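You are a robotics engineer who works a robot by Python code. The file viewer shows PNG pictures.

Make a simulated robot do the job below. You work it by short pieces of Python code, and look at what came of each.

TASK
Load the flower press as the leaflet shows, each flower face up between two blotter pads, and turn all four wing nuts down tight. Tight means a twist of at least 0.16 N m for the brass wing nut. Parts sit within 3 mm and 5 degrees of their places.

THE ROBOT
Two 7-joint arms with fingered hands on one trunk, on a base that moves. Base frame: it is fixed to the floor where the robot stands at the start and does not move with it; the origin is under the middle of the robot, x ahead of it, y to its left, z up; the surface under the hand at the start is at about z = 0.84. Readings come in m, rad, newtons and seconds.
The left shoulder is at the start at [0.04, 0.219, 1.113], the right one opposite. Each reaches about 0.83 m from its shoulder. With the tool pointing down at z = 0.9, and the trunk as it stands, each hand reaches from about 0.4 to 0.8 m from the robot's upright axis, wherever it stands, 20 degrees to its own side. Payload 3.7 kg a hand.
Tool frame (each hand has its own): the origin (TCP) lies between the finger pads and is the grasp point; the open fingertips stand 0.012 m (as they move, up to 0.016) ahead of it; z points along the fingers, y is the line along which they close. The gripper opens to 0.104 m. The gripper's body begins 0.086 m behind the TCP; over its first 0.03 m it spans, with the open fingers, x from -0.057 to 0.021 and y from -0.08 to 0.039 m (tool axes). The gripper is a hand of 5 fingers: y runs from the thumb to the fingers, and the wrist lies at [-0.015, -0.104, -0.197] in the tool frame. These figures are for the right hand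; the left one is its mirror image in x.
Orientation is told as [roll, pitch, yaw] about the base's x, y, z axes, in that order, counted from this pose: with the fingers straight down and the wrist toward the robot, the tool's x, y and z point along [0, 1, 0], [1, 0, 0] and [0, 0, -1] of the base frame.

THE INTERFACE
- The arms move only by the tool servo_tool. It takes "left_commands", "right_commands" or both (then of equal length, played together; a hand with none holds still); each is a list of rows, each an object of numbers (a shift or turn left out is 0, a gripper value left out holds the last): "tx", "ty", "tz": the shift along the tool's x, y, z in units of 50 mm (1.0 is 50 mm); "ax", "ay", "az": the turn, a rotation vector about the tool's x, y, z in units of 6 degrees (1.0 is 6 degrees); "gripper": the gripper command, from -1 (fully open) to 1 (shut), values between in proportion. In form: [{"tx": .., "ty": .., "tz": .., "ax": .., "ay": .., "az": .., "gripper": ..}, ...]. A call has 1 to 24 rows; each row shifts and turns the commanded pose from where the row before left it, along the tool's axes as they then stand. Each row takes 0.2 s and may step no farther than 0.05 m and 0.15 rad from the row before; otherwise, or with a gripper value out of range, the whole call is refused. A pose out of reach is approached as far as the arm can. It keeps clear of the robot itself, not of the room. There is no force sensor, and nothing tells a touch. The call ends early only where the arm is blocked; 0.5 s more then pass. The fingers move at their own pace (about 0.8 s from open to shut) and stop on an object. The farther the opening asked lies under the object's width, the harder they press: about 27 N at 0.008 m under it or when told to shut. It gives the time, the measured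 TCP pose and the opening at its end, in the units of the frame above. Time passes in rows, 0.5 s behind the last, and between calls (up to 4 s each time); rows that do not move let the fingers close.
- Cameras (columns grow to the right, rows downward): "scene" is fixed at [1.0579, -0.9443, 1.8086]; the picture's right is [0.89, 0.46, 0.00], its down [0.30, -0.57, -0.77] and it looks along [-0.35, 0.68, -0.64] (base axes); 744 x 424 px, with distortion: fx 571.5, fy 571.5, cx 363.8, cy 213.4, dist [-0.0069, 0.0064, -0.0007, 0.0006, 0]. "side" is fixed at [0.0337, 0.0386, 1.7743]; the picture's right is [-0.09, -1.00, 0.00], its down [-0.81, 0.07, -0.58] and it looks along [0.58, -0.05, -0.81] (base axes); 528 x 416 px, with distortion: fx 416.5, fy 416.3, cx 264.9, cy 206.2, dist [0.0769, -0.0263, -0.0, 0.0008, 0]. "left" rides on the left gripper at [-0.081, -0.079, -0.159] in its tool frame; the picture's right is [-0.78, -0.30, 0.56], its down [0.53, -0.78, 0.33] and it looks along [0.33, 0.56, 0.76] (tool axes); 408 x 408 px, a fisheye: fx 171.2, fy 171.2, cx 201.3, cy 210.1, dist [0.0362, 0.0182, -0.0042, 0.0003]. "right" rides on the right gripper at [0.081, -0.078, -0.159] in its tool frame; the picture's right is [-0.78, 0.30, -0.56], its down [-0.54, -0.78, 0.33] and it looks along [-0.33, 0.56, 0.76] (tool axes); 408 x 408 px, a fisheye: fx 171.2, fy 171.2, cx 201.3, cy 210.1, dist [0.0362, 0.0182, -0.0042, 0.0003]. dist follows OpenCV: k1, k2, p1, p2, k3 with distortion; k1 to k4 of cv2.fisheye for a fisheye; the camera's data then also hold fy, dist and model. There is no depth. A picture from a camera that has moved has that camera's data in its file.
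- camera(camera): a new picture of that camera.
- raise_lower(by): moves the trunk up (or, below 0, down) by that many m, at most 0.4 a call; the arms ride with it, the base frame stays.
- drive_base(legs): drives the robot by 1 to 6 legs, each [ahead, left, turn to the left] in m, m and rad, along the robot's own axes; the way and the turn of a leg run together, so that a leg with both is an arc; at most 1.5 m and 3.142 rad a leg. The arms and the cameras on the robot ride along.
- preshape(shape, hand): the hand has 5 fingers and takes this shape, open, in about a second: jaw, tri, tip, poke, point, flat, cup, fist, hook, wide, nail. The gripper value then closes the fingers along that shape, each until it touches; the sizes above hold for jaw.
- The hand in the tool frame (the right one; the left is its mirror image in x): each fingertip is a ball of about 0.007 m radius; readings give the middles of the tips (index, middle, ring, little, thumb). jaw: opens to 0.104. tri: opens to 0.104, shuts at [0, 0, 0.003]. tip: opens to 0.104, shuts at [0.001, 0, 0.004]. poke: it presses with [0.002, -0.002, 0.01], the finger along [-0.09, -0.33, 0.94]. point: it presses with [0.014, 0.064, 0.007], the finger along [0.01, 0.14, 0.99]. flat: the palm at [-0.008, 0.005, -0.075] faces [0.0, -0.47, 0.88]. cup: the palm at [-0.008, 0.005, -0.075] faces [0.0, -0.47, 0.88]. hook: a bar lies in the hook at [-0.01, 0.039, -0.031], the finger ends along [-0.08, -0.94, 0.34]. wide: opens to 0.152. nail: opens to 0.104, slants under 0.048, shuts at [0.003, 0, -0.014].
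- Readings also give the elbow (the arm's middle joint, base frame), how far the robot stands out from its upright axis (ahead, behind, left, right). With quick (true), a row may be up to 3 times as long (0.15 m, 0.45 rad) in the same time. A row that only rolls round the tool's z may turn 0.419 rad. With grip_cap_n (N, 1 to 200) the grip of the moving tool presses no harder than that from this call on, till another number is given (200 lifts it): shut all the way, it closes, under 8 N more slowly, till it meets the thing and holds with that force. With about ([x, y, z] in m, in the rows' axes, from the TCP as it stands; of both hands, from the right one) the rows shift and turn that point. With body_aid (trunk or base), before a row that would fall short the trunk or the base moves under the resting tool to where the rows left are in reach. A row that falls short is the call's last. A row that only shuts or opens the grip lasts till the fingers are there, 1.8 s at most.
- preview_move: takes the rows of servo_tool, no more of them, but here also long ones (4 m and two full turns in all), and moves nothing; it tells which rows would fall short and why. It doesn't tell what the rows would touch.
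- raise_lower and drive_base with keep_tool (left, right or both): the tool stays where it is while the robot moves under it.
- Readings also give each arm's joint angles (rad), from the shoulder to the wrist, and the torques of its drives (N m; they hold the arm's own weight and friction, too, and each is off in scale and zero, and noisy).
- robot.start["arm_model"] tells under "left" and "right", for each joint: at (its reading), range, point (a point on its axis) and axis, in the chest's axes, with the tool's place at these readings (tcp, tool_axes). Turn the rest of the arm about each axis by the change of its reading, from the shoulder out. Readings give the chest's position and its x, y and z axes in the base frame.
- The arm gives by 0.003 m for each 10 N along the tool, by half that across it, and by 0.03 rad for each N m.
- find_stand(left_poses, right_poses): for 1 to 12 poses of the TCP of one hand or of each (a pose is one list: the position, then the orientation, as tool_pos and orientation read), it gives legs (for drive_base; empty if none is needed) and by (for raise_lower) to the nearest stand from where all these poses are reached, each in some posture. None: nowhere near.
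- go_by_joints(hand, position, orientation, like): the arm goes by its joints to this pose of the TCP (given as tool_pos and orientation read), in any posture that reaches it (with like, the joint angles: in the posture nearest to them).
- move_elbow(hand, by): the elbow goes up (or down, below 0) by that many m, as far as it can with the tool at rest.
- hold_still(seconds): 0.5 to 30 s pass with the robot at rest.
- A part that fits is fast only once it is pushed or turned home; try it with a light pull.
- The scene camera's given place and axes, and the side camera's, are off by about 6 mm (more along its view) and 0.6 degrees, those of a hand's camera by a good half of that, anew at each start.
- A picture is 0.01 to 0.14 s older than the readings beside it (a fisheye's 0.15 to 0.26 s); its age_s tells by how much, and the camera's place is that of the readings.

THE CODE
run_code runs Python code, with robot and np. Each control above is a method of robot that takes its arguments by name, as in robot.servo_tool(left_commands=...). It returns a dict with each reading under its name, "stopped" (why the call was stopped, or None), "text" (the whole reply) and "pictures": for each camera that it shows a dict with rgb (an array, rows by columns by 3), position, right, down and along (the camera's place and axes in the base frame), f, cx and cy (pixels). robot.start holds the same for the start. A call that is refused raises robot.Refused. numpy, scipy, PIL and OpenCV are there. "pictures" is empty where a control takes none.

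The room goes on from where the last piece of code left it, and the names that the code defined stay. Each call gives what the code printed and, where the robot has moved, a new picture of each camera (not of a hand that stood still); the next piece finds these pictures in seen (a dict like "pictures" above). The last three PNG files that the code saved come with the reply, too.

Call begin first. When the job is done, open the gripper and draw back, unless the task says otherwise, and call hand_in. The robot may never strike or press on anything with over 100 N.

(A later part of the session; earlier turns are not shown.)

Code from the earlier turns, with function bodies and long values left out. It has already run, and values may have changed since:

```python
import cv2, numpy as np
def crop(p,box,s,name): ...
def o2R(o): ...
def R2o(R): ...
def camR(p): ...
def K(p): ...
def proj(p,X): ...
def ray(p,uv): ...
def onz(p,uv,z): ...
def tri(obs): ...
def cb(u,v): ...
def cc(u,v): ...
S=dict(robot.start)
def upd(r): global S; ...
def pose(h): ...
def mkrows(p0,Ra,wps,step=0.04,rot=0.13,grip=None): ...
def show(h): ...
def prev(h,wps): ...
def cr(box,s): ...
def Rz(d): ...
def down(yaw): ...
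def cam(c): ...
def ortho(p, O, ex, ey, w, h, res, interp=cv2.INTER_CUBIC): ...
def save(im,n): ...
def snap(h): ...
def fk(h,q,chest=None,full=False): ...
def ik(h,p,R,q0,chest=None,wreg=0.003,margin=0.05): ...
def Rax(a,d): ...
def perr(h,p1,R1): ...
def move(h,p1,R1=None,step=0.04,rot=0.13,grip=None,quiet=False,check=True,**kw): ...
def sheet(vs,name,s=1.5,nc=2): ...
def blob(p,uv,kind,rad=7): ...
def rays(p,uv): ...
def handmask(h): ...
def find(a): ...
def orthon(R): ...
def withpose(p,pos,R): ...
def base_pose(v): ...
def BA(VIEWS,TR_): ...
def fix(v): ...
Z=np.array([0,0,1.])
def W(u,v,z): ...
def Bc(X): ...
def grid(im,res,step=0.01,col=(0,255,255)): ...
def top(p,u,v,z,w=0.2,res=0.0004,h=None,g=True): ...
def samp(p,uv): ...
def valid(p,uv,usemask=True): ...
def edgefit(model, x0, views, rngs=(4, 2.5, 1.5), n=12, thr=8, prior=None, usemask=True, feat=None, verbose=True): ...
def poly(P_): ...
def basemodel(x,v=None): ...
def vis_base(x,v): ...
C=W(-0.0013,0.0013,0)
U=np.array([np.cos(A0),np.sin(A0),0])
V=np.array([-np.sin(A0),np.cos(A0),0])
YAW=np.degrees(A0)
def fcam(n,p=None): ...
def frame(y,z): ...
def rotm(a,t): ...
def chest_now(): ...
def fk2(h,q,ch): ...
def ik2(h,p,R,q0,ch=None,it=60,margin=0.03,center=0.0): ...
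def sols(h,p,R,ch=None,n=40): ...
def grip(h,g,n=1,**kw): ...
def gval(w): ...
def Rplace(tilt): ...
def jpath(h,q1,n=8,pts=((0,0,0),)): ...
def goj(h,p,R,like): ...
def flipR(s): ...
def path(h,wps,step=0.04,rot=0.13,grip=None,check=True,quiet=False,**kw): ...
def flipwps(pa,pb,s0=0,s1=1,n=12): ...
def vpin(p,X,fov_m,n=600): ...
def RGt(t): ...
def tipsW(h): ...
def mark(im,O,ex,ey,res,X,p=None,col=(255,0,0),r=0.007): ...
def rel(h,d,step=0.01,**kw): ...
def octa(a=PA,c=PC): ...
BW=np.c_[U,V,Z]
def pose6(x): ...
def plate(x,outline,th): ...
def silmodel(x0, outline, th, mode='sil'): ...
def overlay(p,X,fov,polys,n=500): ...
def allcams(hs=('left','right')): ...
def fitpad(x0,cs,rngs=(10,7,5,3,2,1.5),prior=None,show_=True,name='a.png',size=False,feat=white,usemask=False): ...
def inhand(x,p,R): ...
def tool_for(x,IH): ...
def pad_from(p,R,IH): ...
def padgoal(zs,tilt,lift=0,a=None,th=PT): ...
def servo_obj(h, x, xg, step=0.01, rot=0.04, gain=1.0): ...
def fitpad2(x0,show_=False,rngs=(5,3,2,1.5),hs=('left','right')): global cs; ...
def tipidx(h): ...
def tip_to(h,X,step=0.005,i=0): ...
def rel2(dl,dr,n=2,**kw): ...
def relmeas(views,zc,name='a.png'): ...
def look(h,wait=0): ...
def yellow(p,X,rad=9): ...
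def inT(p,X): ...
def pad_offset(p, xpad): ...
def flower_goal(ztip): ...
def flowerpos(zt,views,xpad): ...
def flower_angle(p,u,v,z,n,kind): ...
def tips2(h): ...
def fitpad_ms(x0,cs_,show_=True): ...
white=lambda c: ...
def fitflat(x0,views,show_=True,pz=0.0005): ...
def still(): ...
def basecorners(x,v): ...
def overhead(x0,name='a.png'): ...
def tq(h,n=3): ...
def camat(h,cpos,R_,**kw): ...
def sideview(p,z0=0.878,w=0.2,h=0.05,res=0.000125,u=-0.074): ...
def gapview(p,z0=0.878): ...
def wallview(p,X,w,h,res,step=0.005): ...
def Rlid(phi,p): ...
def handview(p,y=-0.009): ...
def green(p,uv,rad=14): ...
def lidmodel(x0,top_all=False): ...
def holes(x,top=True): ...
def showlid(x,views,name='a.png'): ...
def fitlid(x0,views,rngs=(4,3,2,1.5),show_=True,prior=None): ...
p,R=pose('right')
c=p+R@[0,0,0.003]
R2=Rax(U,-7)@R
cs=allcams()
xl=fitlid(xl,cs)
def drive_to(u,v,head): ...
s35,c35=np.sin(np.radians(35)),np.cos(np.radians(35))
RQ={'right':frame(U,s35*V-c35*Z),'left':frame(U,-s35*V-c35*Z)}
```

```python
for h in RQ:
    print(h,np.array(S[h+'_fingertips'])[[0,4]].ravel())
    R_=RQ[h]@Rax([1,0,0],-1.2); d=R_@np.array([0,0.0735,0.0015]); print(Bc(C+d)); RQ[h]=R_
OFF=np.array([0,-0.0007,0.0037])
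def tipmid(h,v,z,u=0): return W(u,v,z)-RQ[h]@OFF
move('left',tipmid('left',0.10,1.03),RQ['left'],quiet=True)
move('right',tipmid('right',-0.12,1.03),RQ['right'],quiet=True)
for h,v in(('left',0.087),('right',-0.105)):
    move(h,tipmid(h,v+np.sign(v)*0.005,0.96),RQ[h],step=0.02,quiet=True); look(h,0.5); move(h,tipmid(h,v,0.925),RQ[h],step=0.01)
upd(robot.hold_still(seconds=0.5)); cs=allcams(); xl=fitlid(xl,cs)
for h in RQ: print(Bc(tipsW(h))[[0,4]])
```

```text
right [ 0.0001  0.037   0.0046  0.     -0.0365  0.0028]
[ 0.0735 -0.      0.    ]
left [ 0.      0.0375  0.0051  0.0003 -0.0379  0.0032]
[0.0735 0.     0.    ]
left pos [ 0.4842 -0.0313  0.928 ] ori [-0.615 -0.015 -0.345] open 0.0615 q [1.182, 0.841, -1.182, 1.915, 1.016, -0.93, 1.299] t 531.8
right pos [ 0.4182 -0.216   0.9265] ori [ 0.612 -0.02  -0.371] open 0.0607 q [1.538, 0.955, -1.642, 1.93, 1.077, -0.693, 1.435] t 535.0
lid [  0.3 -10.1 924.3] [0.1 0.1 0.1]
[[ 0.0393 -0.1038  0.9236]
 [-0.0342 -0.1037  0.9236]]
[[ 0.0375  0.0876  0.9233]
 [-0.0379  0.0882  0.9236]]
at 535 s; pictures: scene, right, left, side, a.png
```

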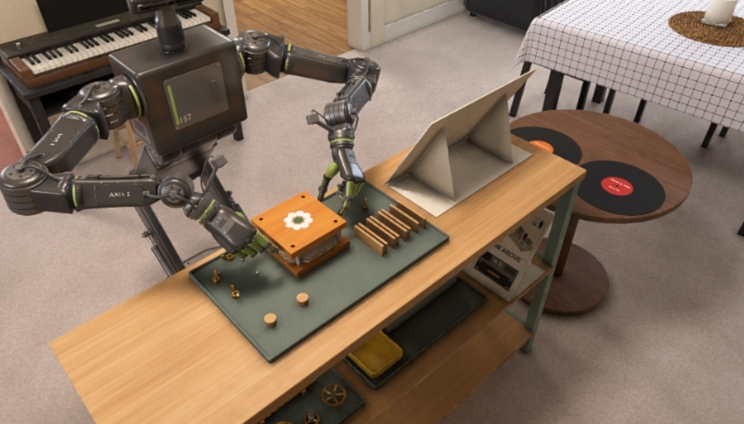

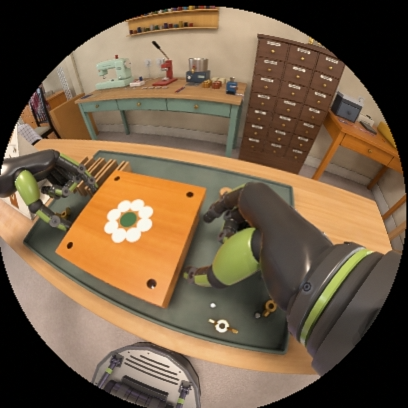

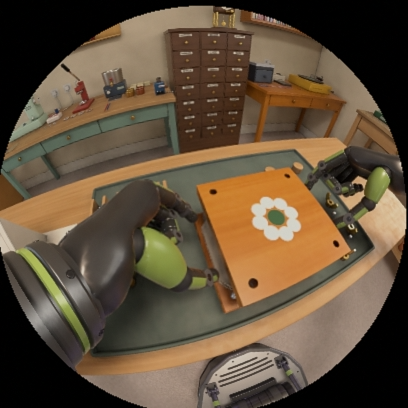

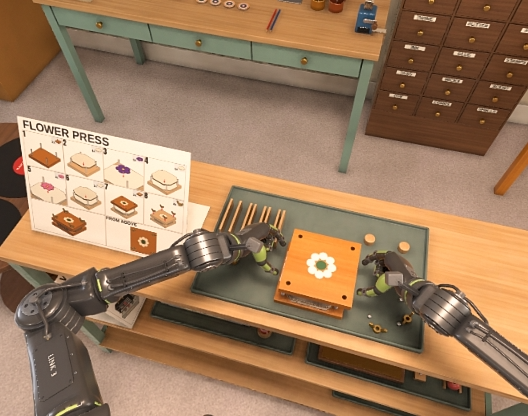

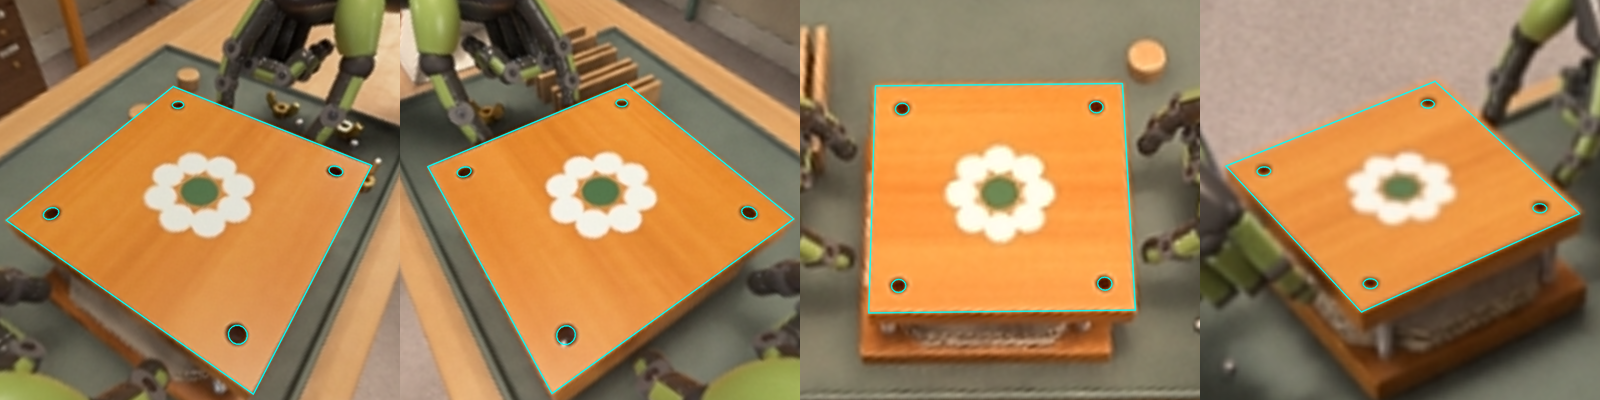

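```python
SIG=np.array([.3,.3,.25,.25,.1,.08,.06])
def tq2(n=3):
    rs=[upd(robot.hold_still(seconds=0.5)) for i in range(n)]
    return {h:np.mean([r[h+'_joint torques'] for r in rs],0) for h in('left','right')}
def force(h,dt):
    # force that the hand puts on the world, bench axes
    p,R,pts,axs=fk2(h,S[h+'_joint angles'],chest_now()); J=np.cross(axs,p-pts)
    return BW.T@np.linalg.lstsq(J/SIG[:,None],dt/SIG,rcond=None)[0]
rel2(-0.009*V+0.0015*Z,0.006*V+0.0015*Z-0.001*U,5)
T0=tq2(4)
def rep(T0=None):
    T=tq2(2)
    for h in('left','right'):
        print('  ',h,'tips v',(Bc(tipsW(h))[[0,4],1]*1000).round(1),'z',(Bc(tipsW(h))[[0,4],2]*1000).round(1),'x',(np.array(S[h+'_fingertips'])[[0,4],0]*1000).round(1),'F',force(h,T[h]-T0[h]).round(1))
rep(T0)
for k in range(4):
    rel2(-0.0012*V,0.0012*V,2); print(k); rep(T0)
cs=allcams(); xl=fitlid(xl,cs)
```

```text
left tips v [77.9 78.5] z [926.  926.4] x [0.  0.3] F [-0.2 -0.3 -0.5]
   right tips v [-97.9 -97.9] z [927.1 927.1] x [0.1 0. ] F [ 0.3  0.2 -0. ]
0
   left tips v [77.9 78.2] z [926.5 926.8] x [0.3 0.1] F [-0.6 -2.3  0.6]
   right tips v [-97.2 -96.9] z [926.3 926.3] x [0.1 0.3] F [ 0.   2.2 -0.2]
1
   left tips v [77.9 78.3] z [926.5 926.8] x [0.3 0.1] F [ 1.3 -5.7 -0.4]
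   right tips v [-98.  -98.1] z [927.  926.3] x [ 0.1 -0.3] F [ 1.4  4.9 -1.7]
2
   left tips v [76.3 76.4] z [927.1 926.8] x [0.3 0.1] F [ 0.7 -6.3 -1.6]
   right tips v [ -98.2 -100.1] z [926.8 925.6] x [ 0.1 -2. ] F [ 1.9  6.3 -1. ]
3
   left tips v [77.1 77.8] z [923.9 924.5] x [1.3 1.7] F [-1.1 -5.6  0.3]
   right tips v [-97.4 -97.2] z [928.2 926.5] x [ 0.3 -0.6] F [ 1.5  6.5 -1.3]
lid [  1.2 -10.6 924.3] [ 0.5  0.2 -0.3]
at 548 s; pictures: scene, right, left, side, a.png
```

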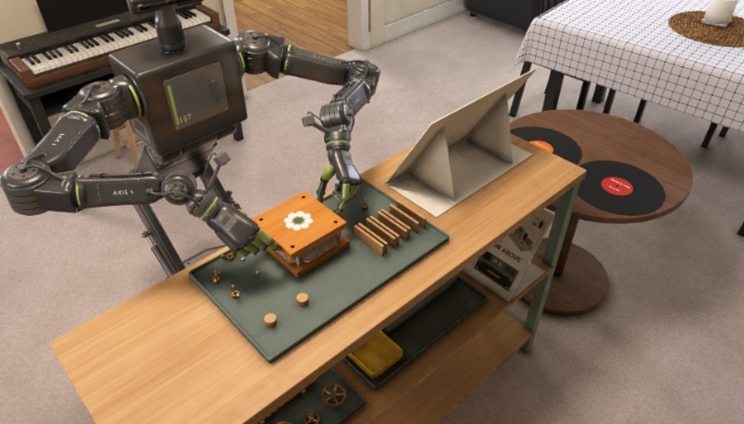

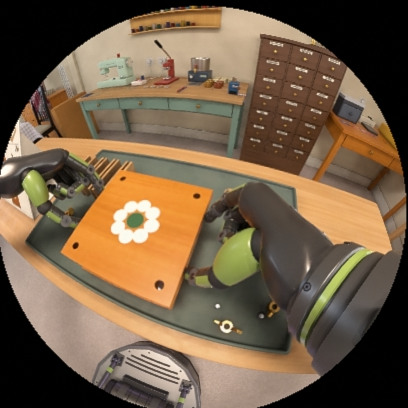

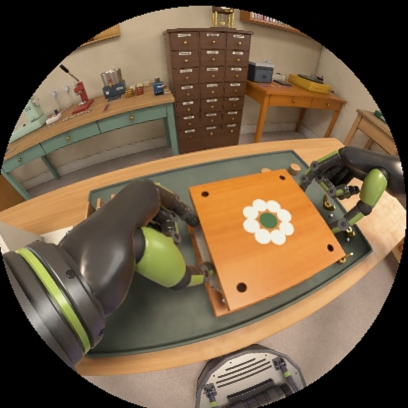

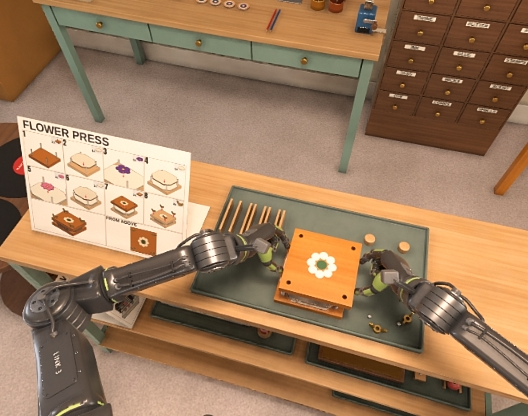

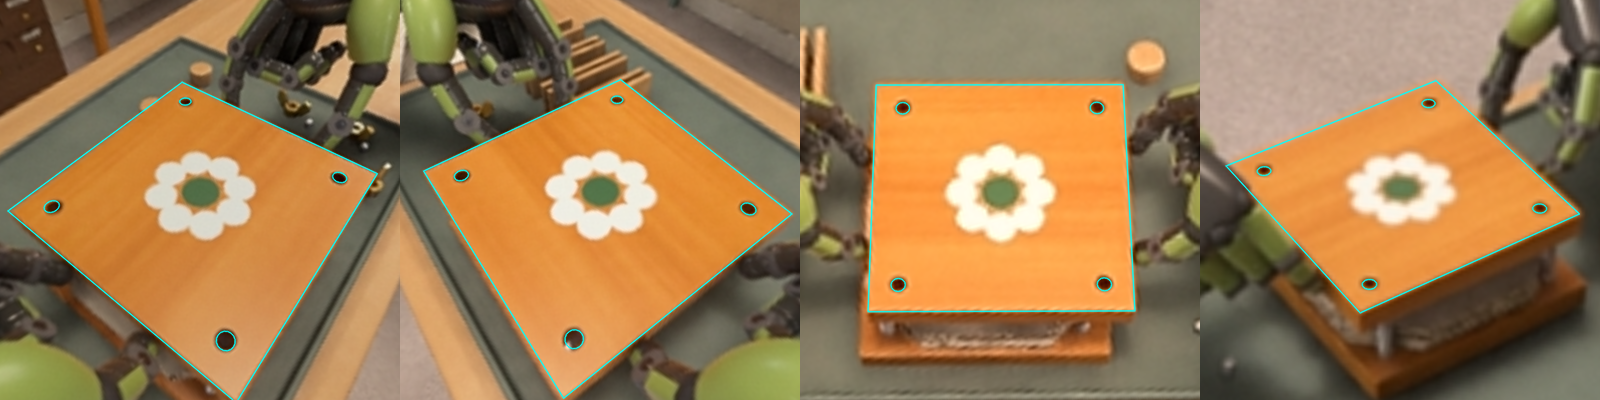

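```python
rel2(0.0035*Z,0.003*Z,3); rep(T0); cs=allcams(); xl=fitlid(xl+[0,0,0.002,0,0,0],cs,show_=False)
upd(robot.hold_still(seconds=2)); rep(T0); cs=allcams(); xl=fitlid(xl,cs)
xf=fitlid(xl,cs[2:],show_=False)
```

```text
left tips v [76.8 78.2] z [929.2 927.8] x [1.1 3.2] F [-0.  -6.7  1.5]
   right tips v [-98.1 -99.1] z [928.6 929.3] x [-1.4 -2.3] F [0.4 6.7 0.1]
lid [  2.6 -10.5 924.6] [ 0.8  0.1 -0.5]
   left tips v [76.9 78.3] z [929.2 927.8] x [1.1 3.2] F [ 0.2 -6.8  1. ]
   right tips v [-97.5 -97.3] z [928.4 927.7] x [-1.2 -1.8] F [0.9 6.4 0.2]
lid [  3.4 -10.6 924.5] [ 0.9 -0.1 -0.2]
lid [  3.3 -10.3 925. ] [ 1.5  0.1 -0.3]
at 553 s; pictures: scene, right, left, side, a.png
```

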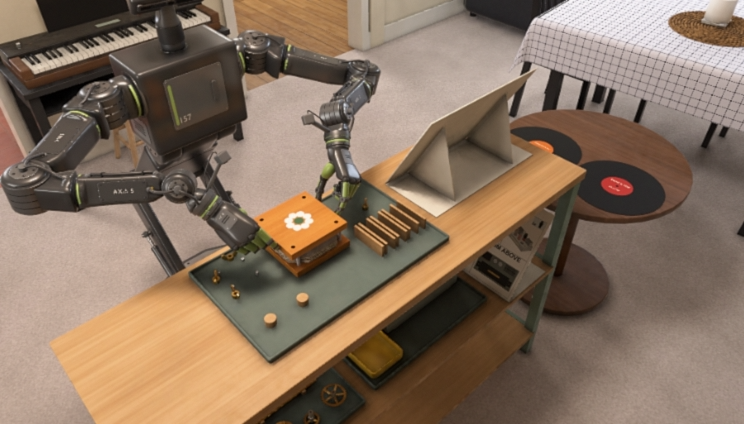

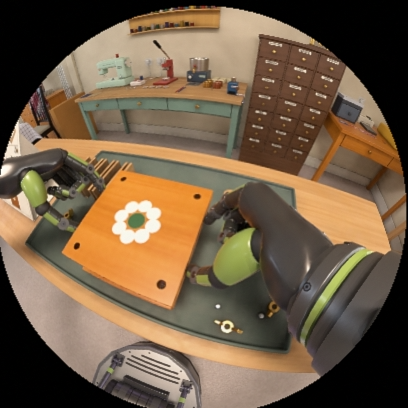

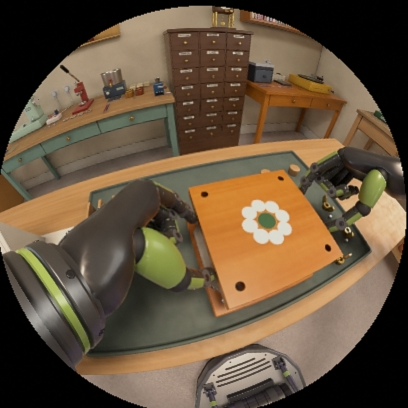

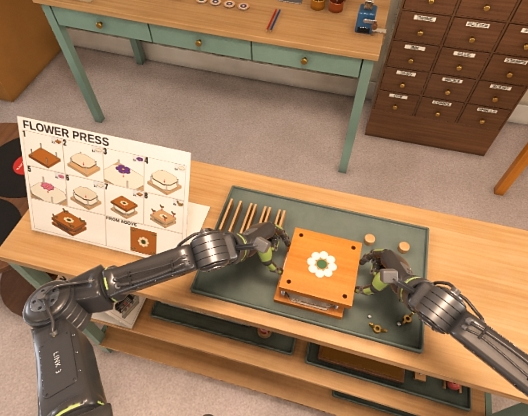

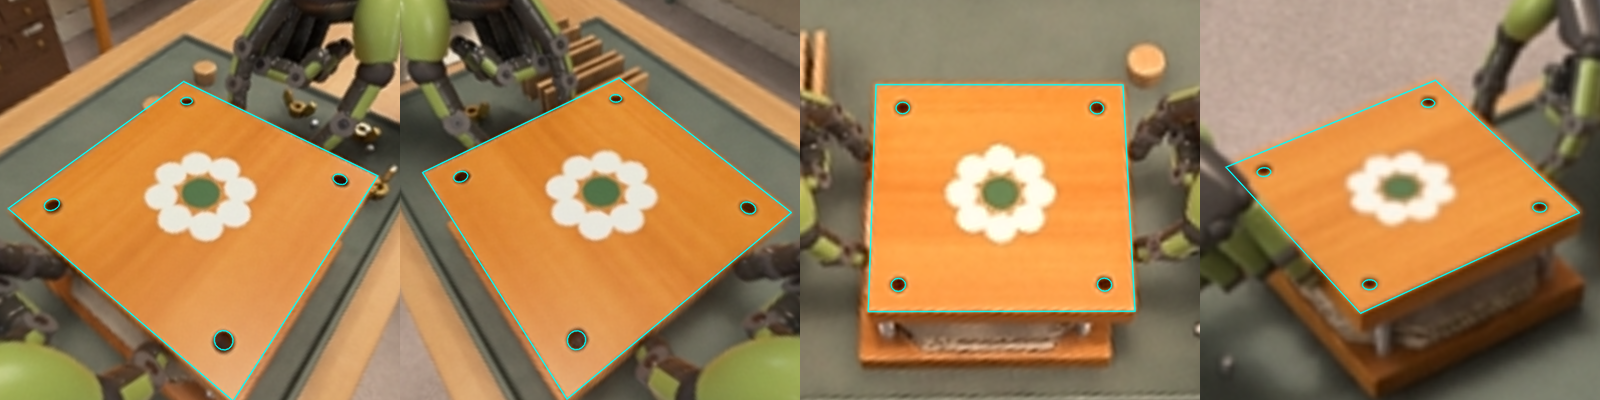

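```python
rel2(0.001*Z-0.002*U,0.003*Z-0.002*U,3); cs=allcams(); xl=fitlid(xl+[-0.002,0,0.0015,0,0,0],cs,show_=False); xf=fitlid(xl,cs[2:],show_=False)
rep(T0); cs=allcams(); xl=fitlid(xl,cs,show_=False); xf=fitlid(xl,cs[2:],show_=False)
save(np.hstack([vpin(cs[0],W(0,0.075,0.925),0.14,600),vpin(cs[1],W(0,-0.09,0.925),0.14,600)]),'a.png')
```

```text
lid [  1.5 -10.7 925.5] [ 0.3 -0.6 -0.2]
lid [  1.8 -10.3 925.8] [ 1.1 -0.6 -0.4]
   left tips v [76.5 77.9] z [928.4 927. ] x [1.1 3.2] F [-0.3 -5.3  2.2]
   right tips v [-98.3 -98.5] z [931.1 930.3] x [-0.8 -1.8] F [1.  5.9 1.3]
lid [  1.3 -10.6 925.3] [ 0.4 -0.5 -0.1]
lid [  1.6 -10.4 925.6] [ 1.1 -0.5 -0.3]
at 555 s; pictures: scene, side, a.png
```

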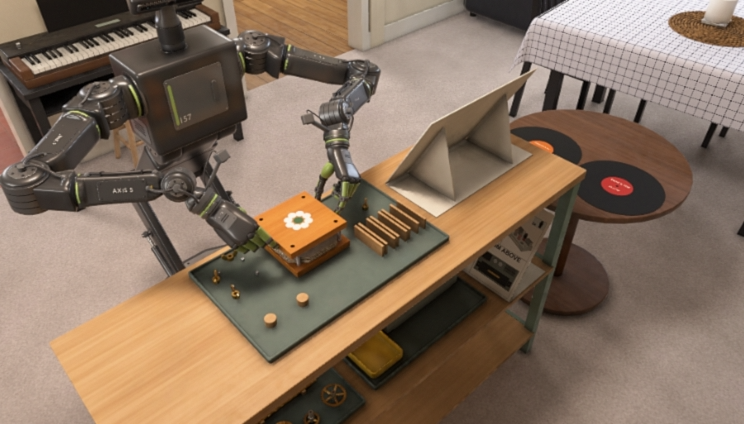

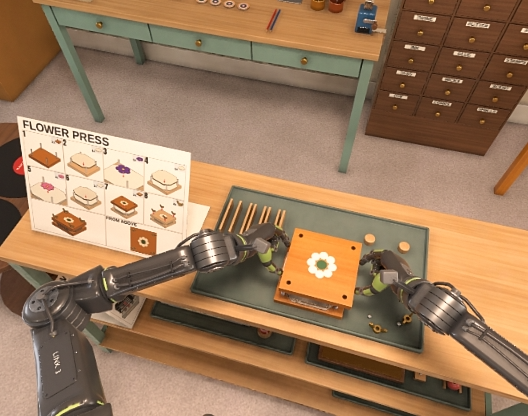

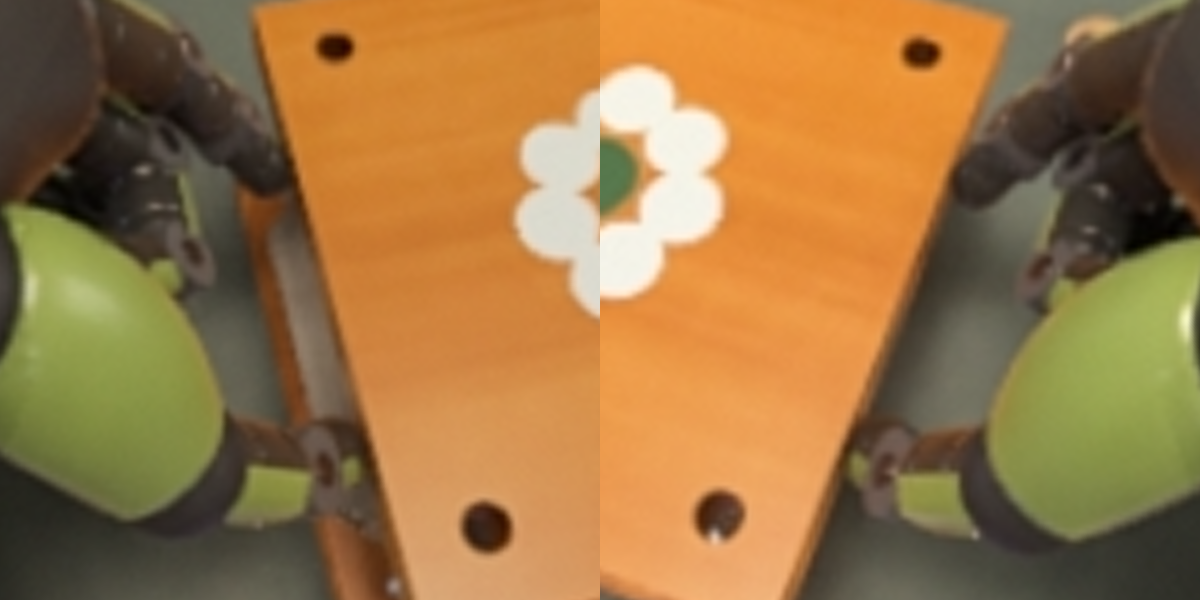

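```python
d=0.0103*V-0.0014*U+0.001*Z
rel2(d,d+0.0005*Z,5); cs=allcams(); xl=fitlid(xl+BW.T@d@np.eye(3,6),cs); xf=fitlid(xl,cs[2:],show_=False)
for h in RQ: print(h,Bc(tipsW(h))[[0,4]].ravel())
```

```text
lid [  0.7  -0.4 925.9] [-0.2 -0.5 -0.3]
lid [  0.7  -0.1 926.2] [ 0.4 -0.5 -0.2]
right [ 0.0332 -0.0855  0.9307 -0.039  -0.0865  0.9303]
left [ 0.0354  0.0869  0.9294 -0.0371  0.0882  0.928 ]
at 557 s; pictures: scene, right, left, side, a.png
```

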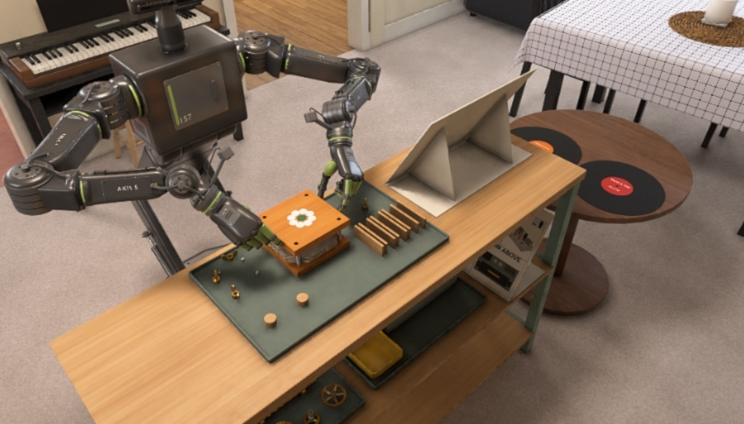

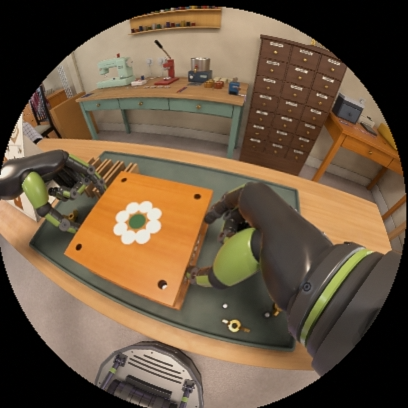

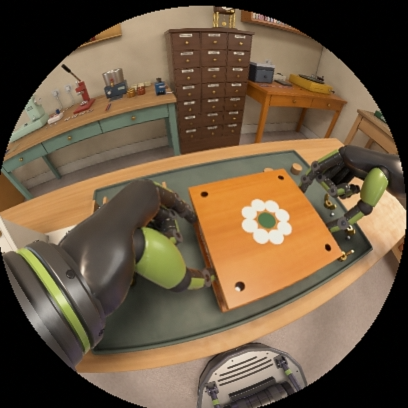

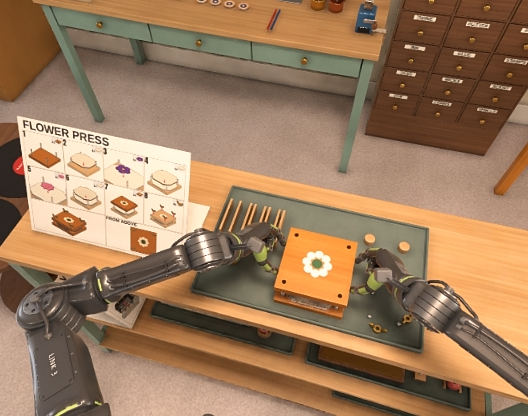

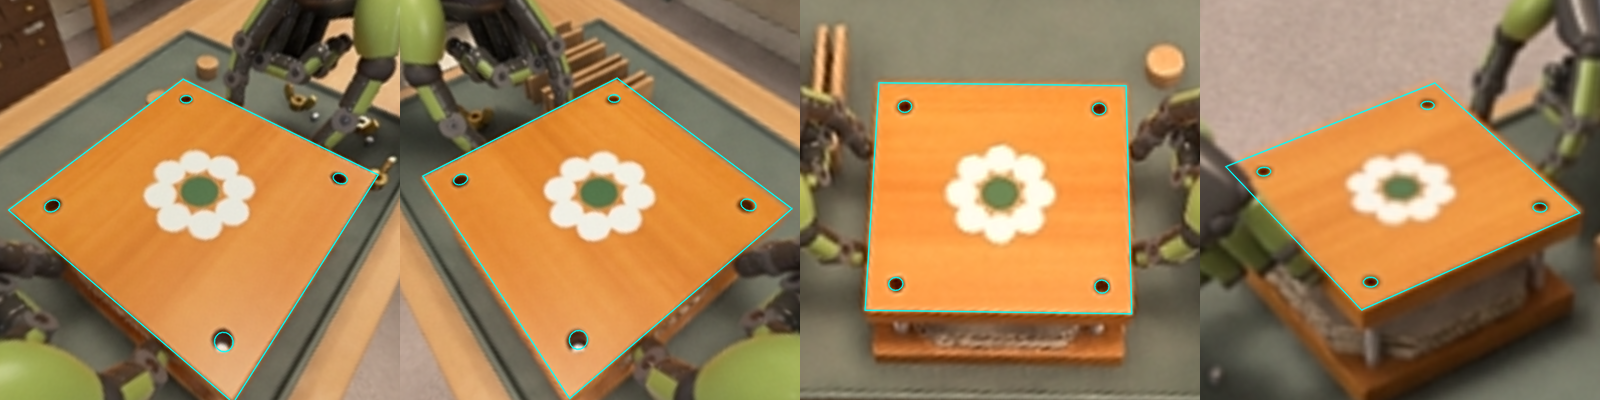

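```python
d=-0.0006*U+0.0002*V
rel2(d-0.001*Z,d-0.001*Z,1); rel2(-0.005*Z,-0.005*Z,5); cs=allcams(); xl=fitlid(xl-[0.0005,0,0.005,0,0,0],cs,rngs=(6,4,3,2,1.5))
for h in RQ: print(h,Bc(tipsW(h))[[0,4]].ravel())
```

```text
lid [ -0.1  -0.2 919.6] [-0.2 -0.9 -0.1]
right [ 0.0333 -0.0859  0.9257 -0.0389 -0.0871  0.9253]
left [ 0.0339  0.0878  0.9233 -0.0406  0.0895  0.9216]
at 559 s; pictures: scene, right, left, side, a.png
```

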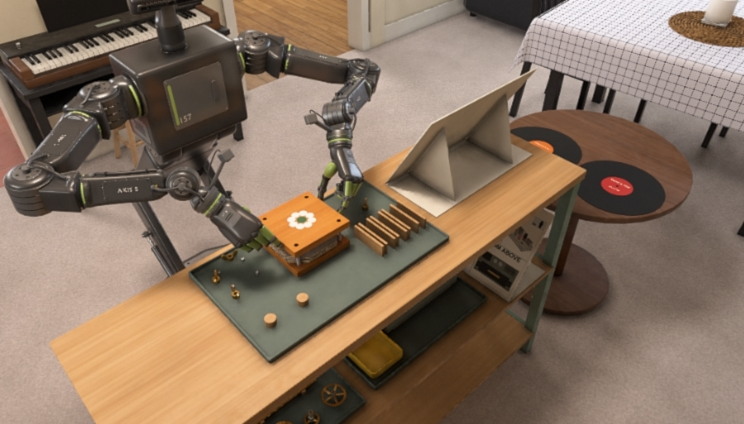

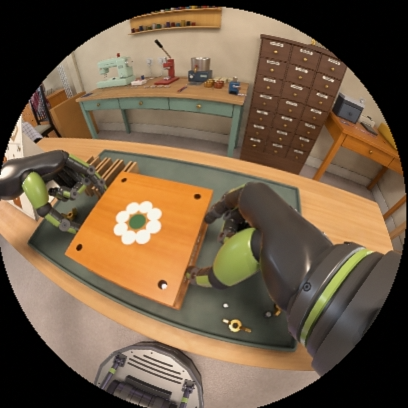

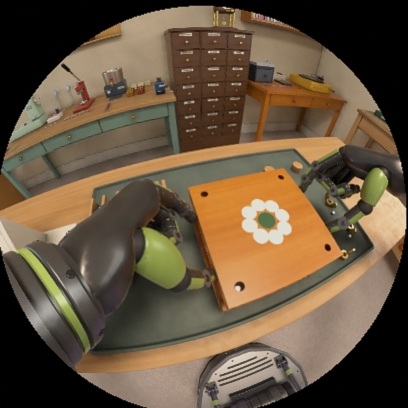

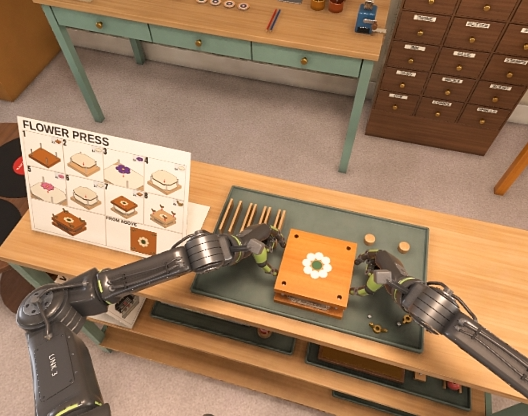

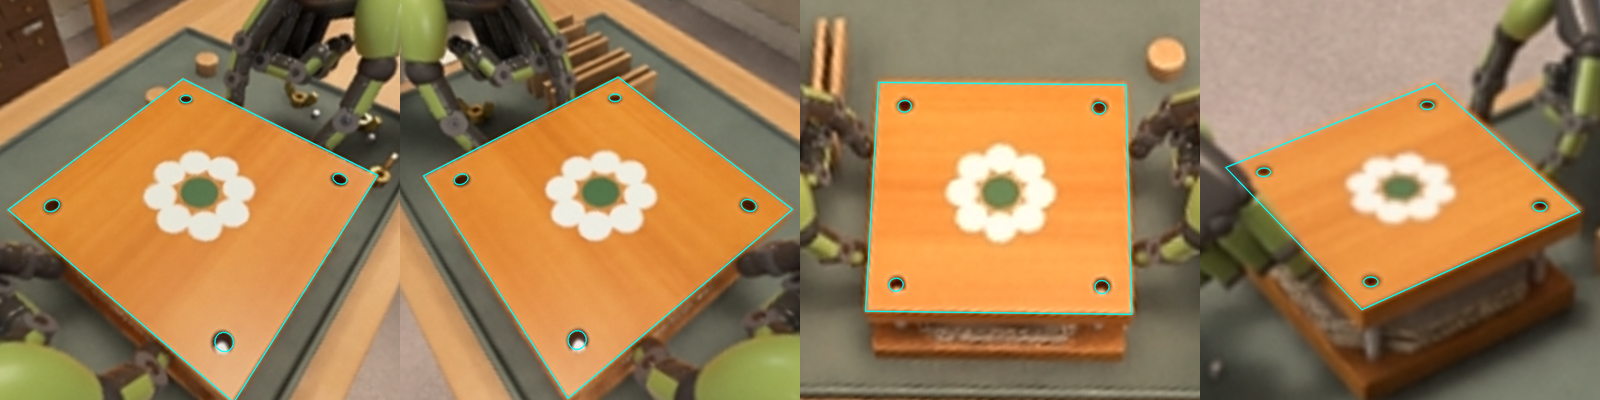

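```python
rel2(-0.020*Z,-0.020*Z,10); cs=allcams(); xl=fitlid(xl-[0,0,0.020,0,0,0],cs,show_=False)
dz=xl[2]-0.8955
rel2(-(dz+0.001)*Z,-(dz+0.001)*Z,5); cs=allcams(); xl=fitlid(xl-[0,0,dz,0,0,0],cs,show_=False)
rel2(0.006*V-0.001*Z,-0.006*V-0.001*Z,6); rel2(0.012*V,-0.012*V,3)
cs=allcams(); xl=fitlid(xl,cs)
```

```text
lid [  0.3   0.  900.4] [-0.3 -1.4 -0.1]
lid [  0.1  -0.3 895.4] [ 0.  -1.2 -0.1]
lid [  0.4  -0.7 895.1] [-0.1 -0.1 -0.4]
at 566 s; pictures: scene, right, left, side, a.png
```

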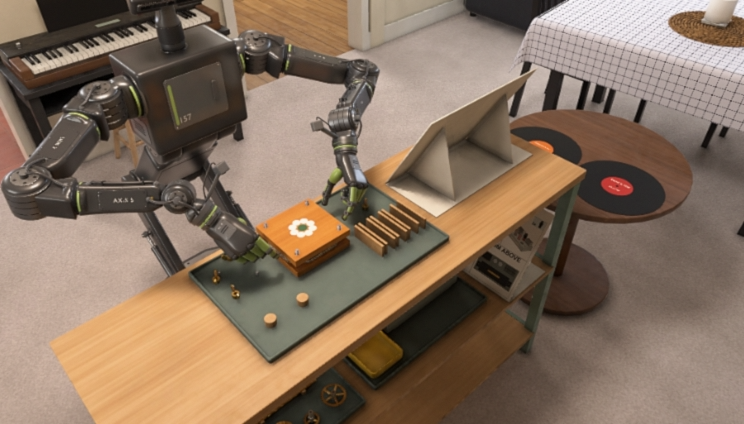

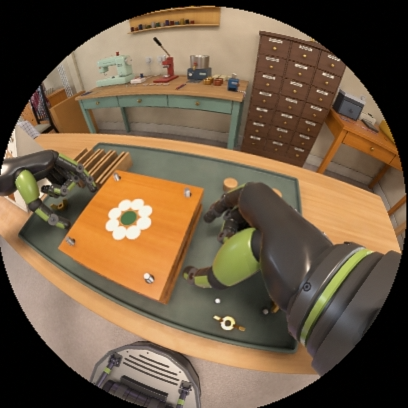

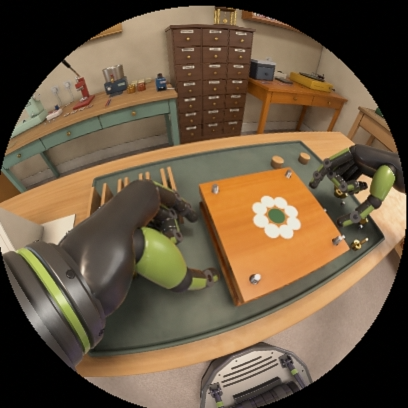

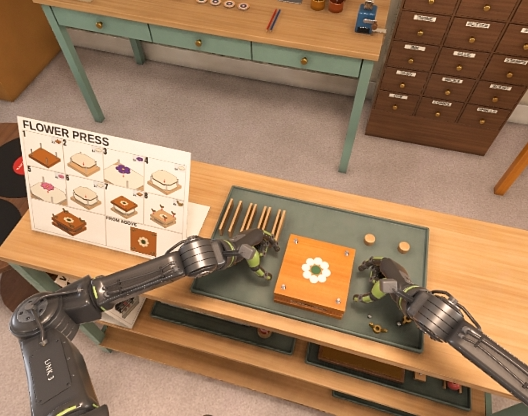

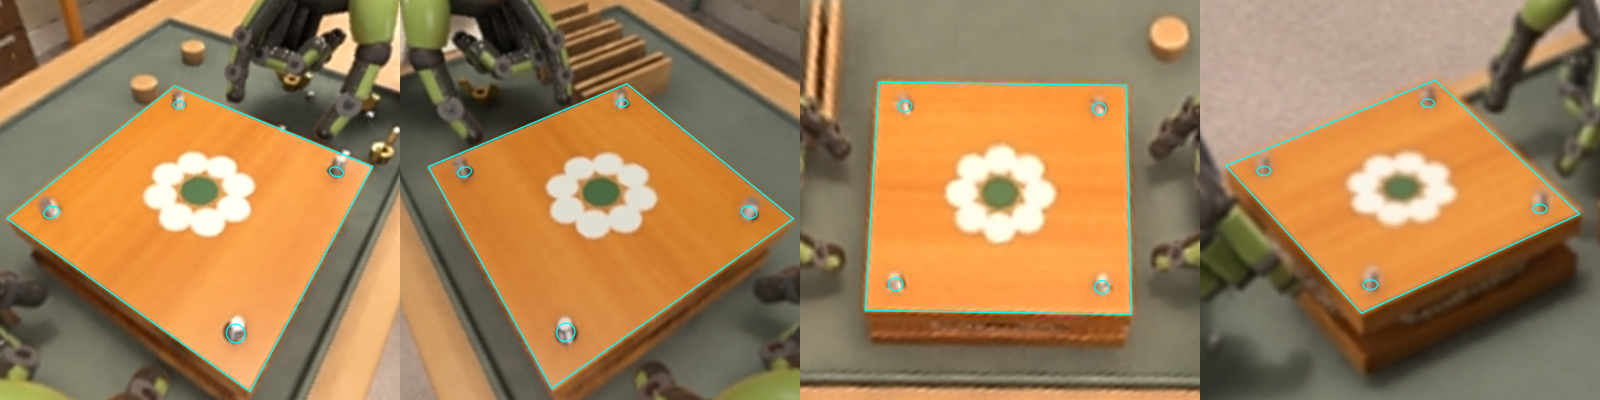

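```python
rel2(0.02*V+0.07*Z,-0.02*V+0.07*Z,5)
move('left',W(0.0,0.2,1.0),down(YAW),quiet=True); move('right',W(-0.03,-0.24,1.0),down(YAW),quiet=True)
move('left',W(-0.07,0.22,1.02),down(YAW),quiet=True)
drive_to(-0.475,0.0,YAW)
move('right',W(0.03,-0.27,0.915),down(YAW)); pr=look('right',0.5)
move('left',W(-0.03,0.24,0.925),down(YAW+25)); pl=look('left',0.5)
NUT={'A':(0.030,-0.2136),'B':(-0.0374,-0.2226),'C':(-0.0806,-0.1597)}
ims=[top(pr,*NUT[k],0.859,0.06,0.00015) for k in 'ABC']+[top(pl,0.0,0.2,0.859,0.08,0.0002)]
save(np.hstack(ims),'a.png'); print(Bc(pr['position']),Bc(pl['position']))
```

```text
robot [-0.4701 -0.0012] -20.22541016811806
right pos [ 0.3859 -0.3806  0.9135] ori [-0.002 -0.003 -0.351] open 0.0588 q [1.676, 1.133, -1.714, 2.011, 1.051, -1.121, 1.014] t 574.3
left pos [0.5084 0.1207 0.9255] ori [-0.001  0.     0.085] open 0.061 q [1.375, 1.004, -1.316, 2.248, 0.89, -1.735, 1.567] t 576.0
[-0.05   -0.1871  1.0747] [-0.0632  0.1312  1.0782]
at 576 s; pictures: scene, right, left, side, a.png
```

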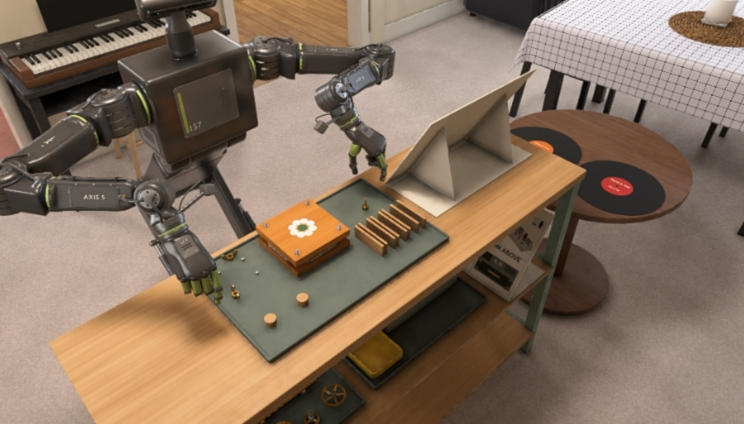

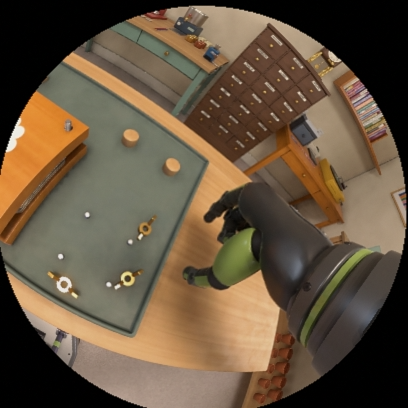

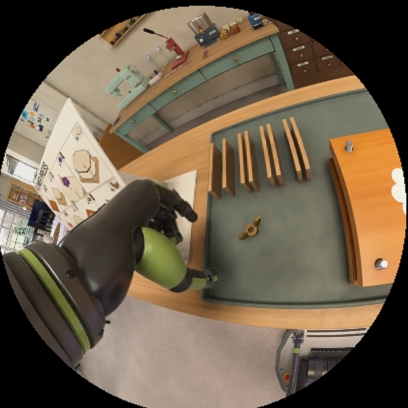

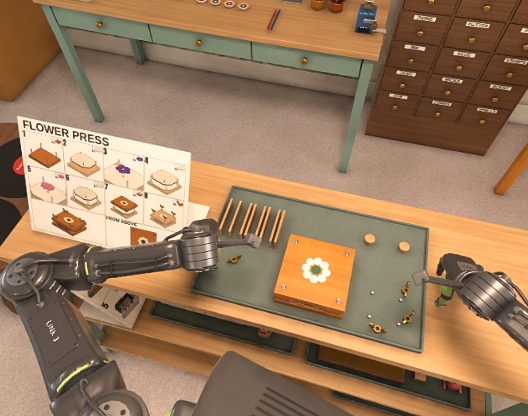

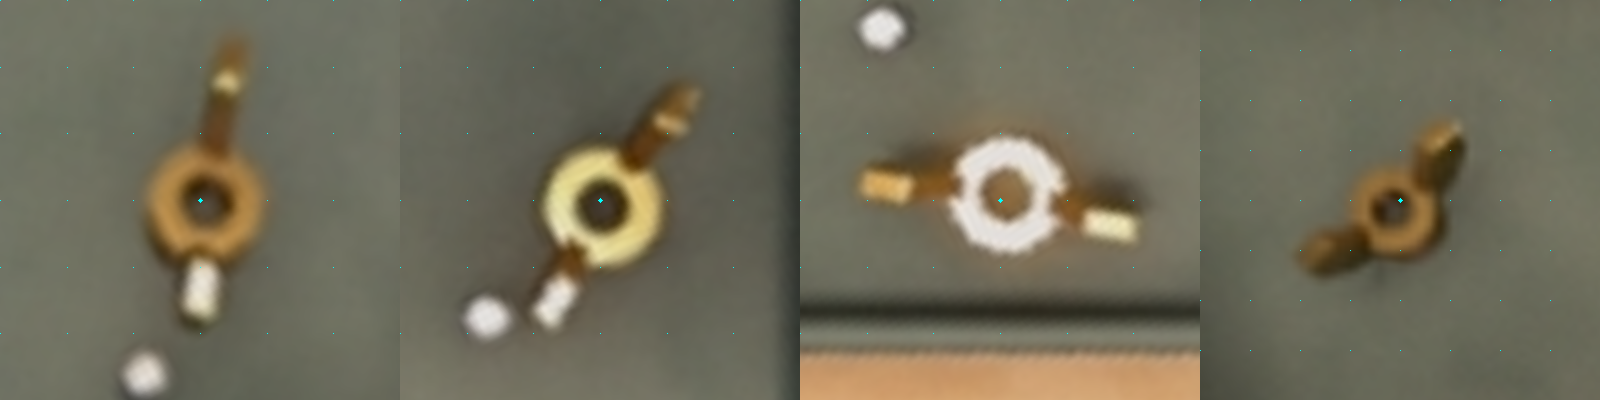

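```python
NUT={'A':(0.0297,-0.2145,-6.8),'B':(-0.0384,-0.2231,-32),'C':(-0.0798,-0.1606,80.6),'D':(-0.0016,0.2016,-48.6)}
ZTR=0.850
WING=np.array([[.0078,.009],[.013,.020],[.019,.020],[.0198,.011],[.013,0],[.0078,0]])
def nutpolys(c,R):
    t=np.linspace(0,2*np.pi,20,endpoint=False); ci=np.c_[np.cos(t),np.sin(t),0*t]; out=[]
    out.append(ci*0.008+[0,0,.009]); out.append(ci*0.0035+[0,0,.009]); out.append(ci*0.008)
    for s in(1,-1):
        for y in(.002,-.002): out.append(np.c_[s*WING[:,0],np.full(6,y),WING[:,1]])
    return [c+o@R.T for o in out]
def shownut(x,views,name='a.png',fov=0.07,n=450,extra=[]):
    c,R=pose6(x); pl_=[(o,(0,255,255)) for o in nutpolys(c,R)]+extra
    im=np.vstack([np.hstack([overlay(p,c+R@[0,0,.01],fov,pp,n) for p in views]) for pp in([],pl_)]); save(im,name)
def Rn(phi): return down(YAW+phi)@Rax([1,0,0],-1.2)
def nutpose(k): u,v,a=NUT[k]; return np.array([u,v,ZTR,0,0,np.radians(a)])
grip('right',gval(0.054),grip_cap_n=200)
u,v,a=NUT['A']; R_=Rn(a)
move('right',W(u,v,0.90)-R_@OFF,R_,step=0.02,quiet=True); move('right',W(u,v,0.882)-R_@OFF,R_,step=0.01,quiet=True)
move('left',W(-0.03,0.18,1.02),down(YAW),quiet=True)
pr=look('right',0.5); print(Bc(tipsW('right'))[[0,4]]); shownut(nutpose('A'),[pr,fcam('scene')])
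```

```text
[[ 0.0624 -0.2181  0.8818]
 [-0.0046 -0.2099  0.8818]]
at 581 s; pictures: scene, right, left, side, a.png
```

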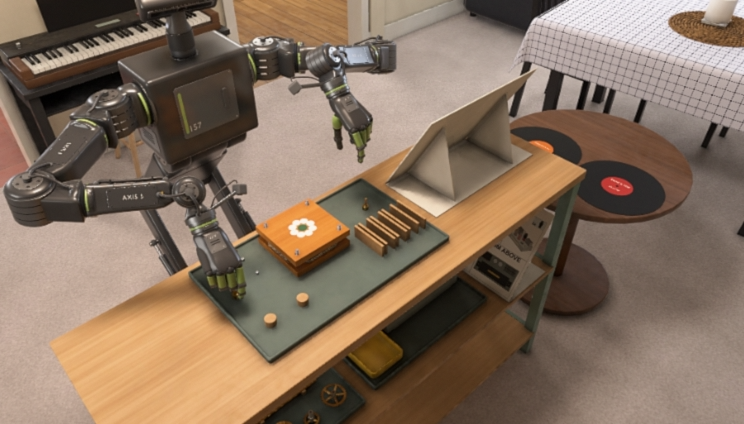

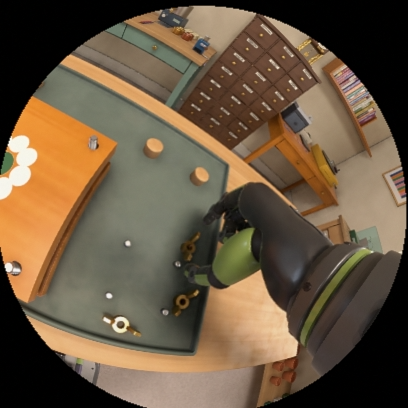

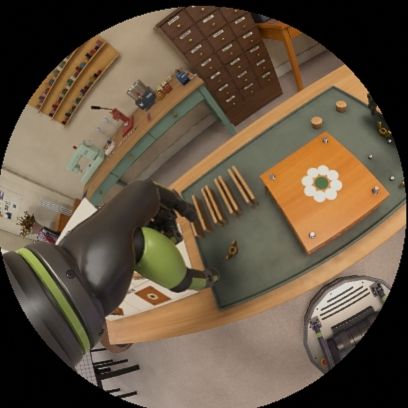

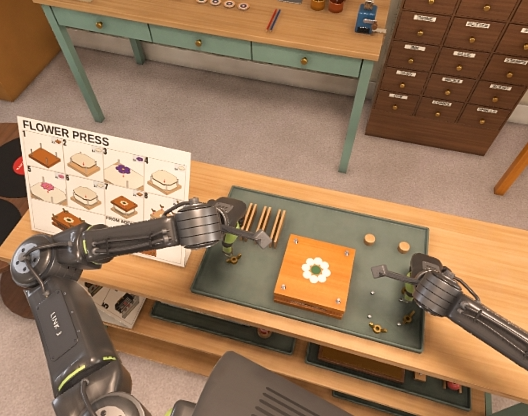

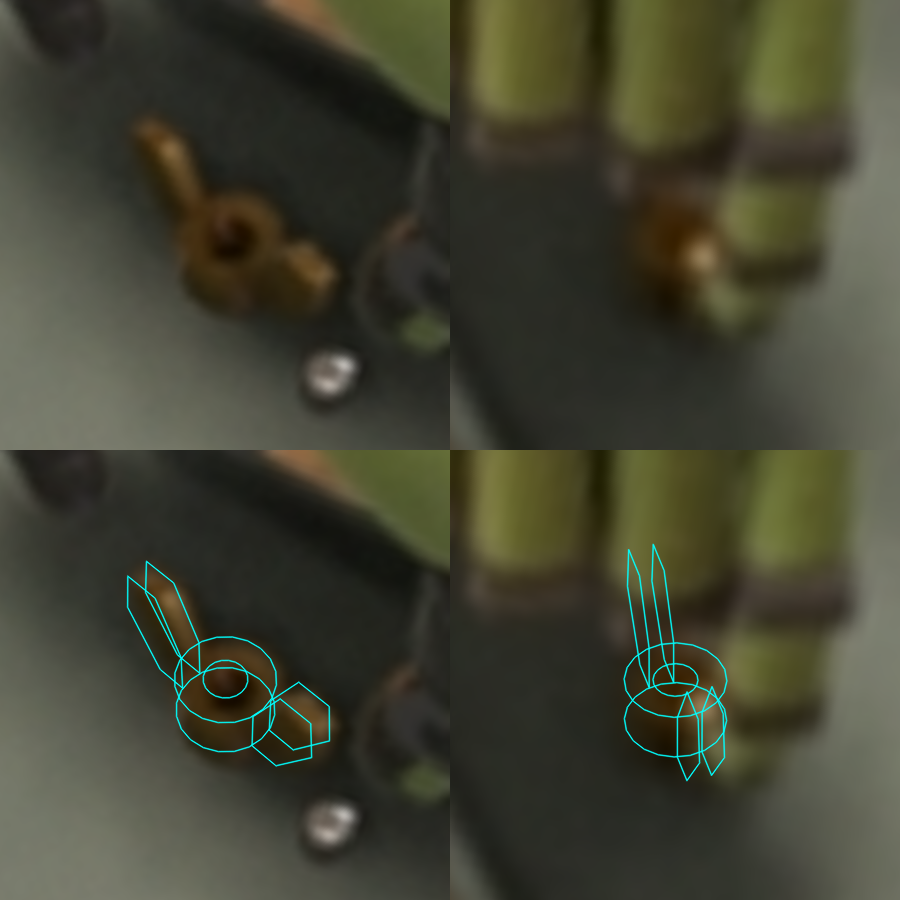

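```python
from scipy.optimize import minimize
def brass(rgb):
    f=rgb.astype(float); R_,G_,B_=f[...,0],f[...,1],f[...,2]
    m=np.clip(((R_-B_)/(R_+B_+20)-0.10)/0.2,0,1)*np.clip((R_-G_+4)/8,0,1)
    return np.maximum(m,np.clip((f.min(2)-140)/40,0,1)*(R_>=B_))
def nutparts(c,R):
    P_=nutpolys(c,R); return [np.r_[P_[0],P_[2]],np.r_[P_[3],P_[4]],np.r_[P_[5],P_[6]]]
def fitnut(x0,views,free=(0,1,5),prior=(.004,.004,.002,.12,.12,.3),verbose=True,fmap=brass):
    x0=np.array(x0,float); D=[]; SS=6
    for p in views:
        uv=proj(p,np.vstack(nutparts(*pose6(x0)))); lo=np.maximum(np.floor(uv.min(0)-7).astype(int),0); hi=np.ceil(uv.max(0)+7).astype(int)
        M=fmap(p['rgb'][lo[1]:hi[1],lo[0]:hi[0]]); D.append((p,lo,M))
    def rend(x,p,lo,M):
        im=np.zeros((M.shape[0]*SS,M.shape[1]*SS),np.uint8)
        for pt in nutparts(*pose6(x)):
            q=((proj(p,pt)-lo+0.5)*SS-0.5)*16; cv2.fillConvexPoly(im,cv2.convexHull(np.round(q).astype(np.int32)),255,cv2.LINE_AA,4)
        return cv2.GaussianBlur(cv2.resize(im.astype(np.float32)/255,M.shape[::-1],interpolation=cv2.INTER_AREA),(0,0),0.6)
    sc=np.array([.001]*3+[.05]*3)[list(free)]
    def X(z): x=x0.copy(); x[list(free)]+=z*sc; return x
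    def f(z):
        x=X(z); return sum(((rend(x,*d)-d[2])**2).sum() for d in D)+0.5*(((x-x0)/prior)**2).sum()
    z=np.zeros(len(free))
    for s in(1.0,0.3):
        z=minimize(f,z,method='Nelder-Mead',options=dict(initial_simplex=np.vstack([z,z+s*np.eye(len(z))]),xatol=0.02,fatol=0.02,maxfev=600)).x
    x=X(z)
    if verbose: print('nut',(x[:3]*1000).round(1),np.degrees(x[3:]).round(1),'cost',round(f(z),1))
    return x
xn=fitnut(nutpose('A'),[pr]); shownut(xn,[pr])
R_=Rn(np.degrees(xn[5]))
move('right',W(xn[0],xn[1],0.8652)-R_@OFF,R_,step=0.006,quiet=True)
pr=look('right',0.5); xn=fitnut(xn,[pr]); tw=Bc(tipsW('right'))[[0,4]]; print(tw,(tw.mean(0)-xn[:3])*1000)
```

```text
nut [  28.3 -214.8  850. ] [ 0.   0.  -7.3] cost 13.8
nut [  30.6 -215.7  850. ] [ 0.   0.  -7.2] cost 15.4
[[ 0.0646 -0.2205  0.8684]
 [-0.0023 -0.2111  0.8679]] [ 0.534  -0.0286 18.1517]
at 583 s; pictures: scene, right, side, a.png
```

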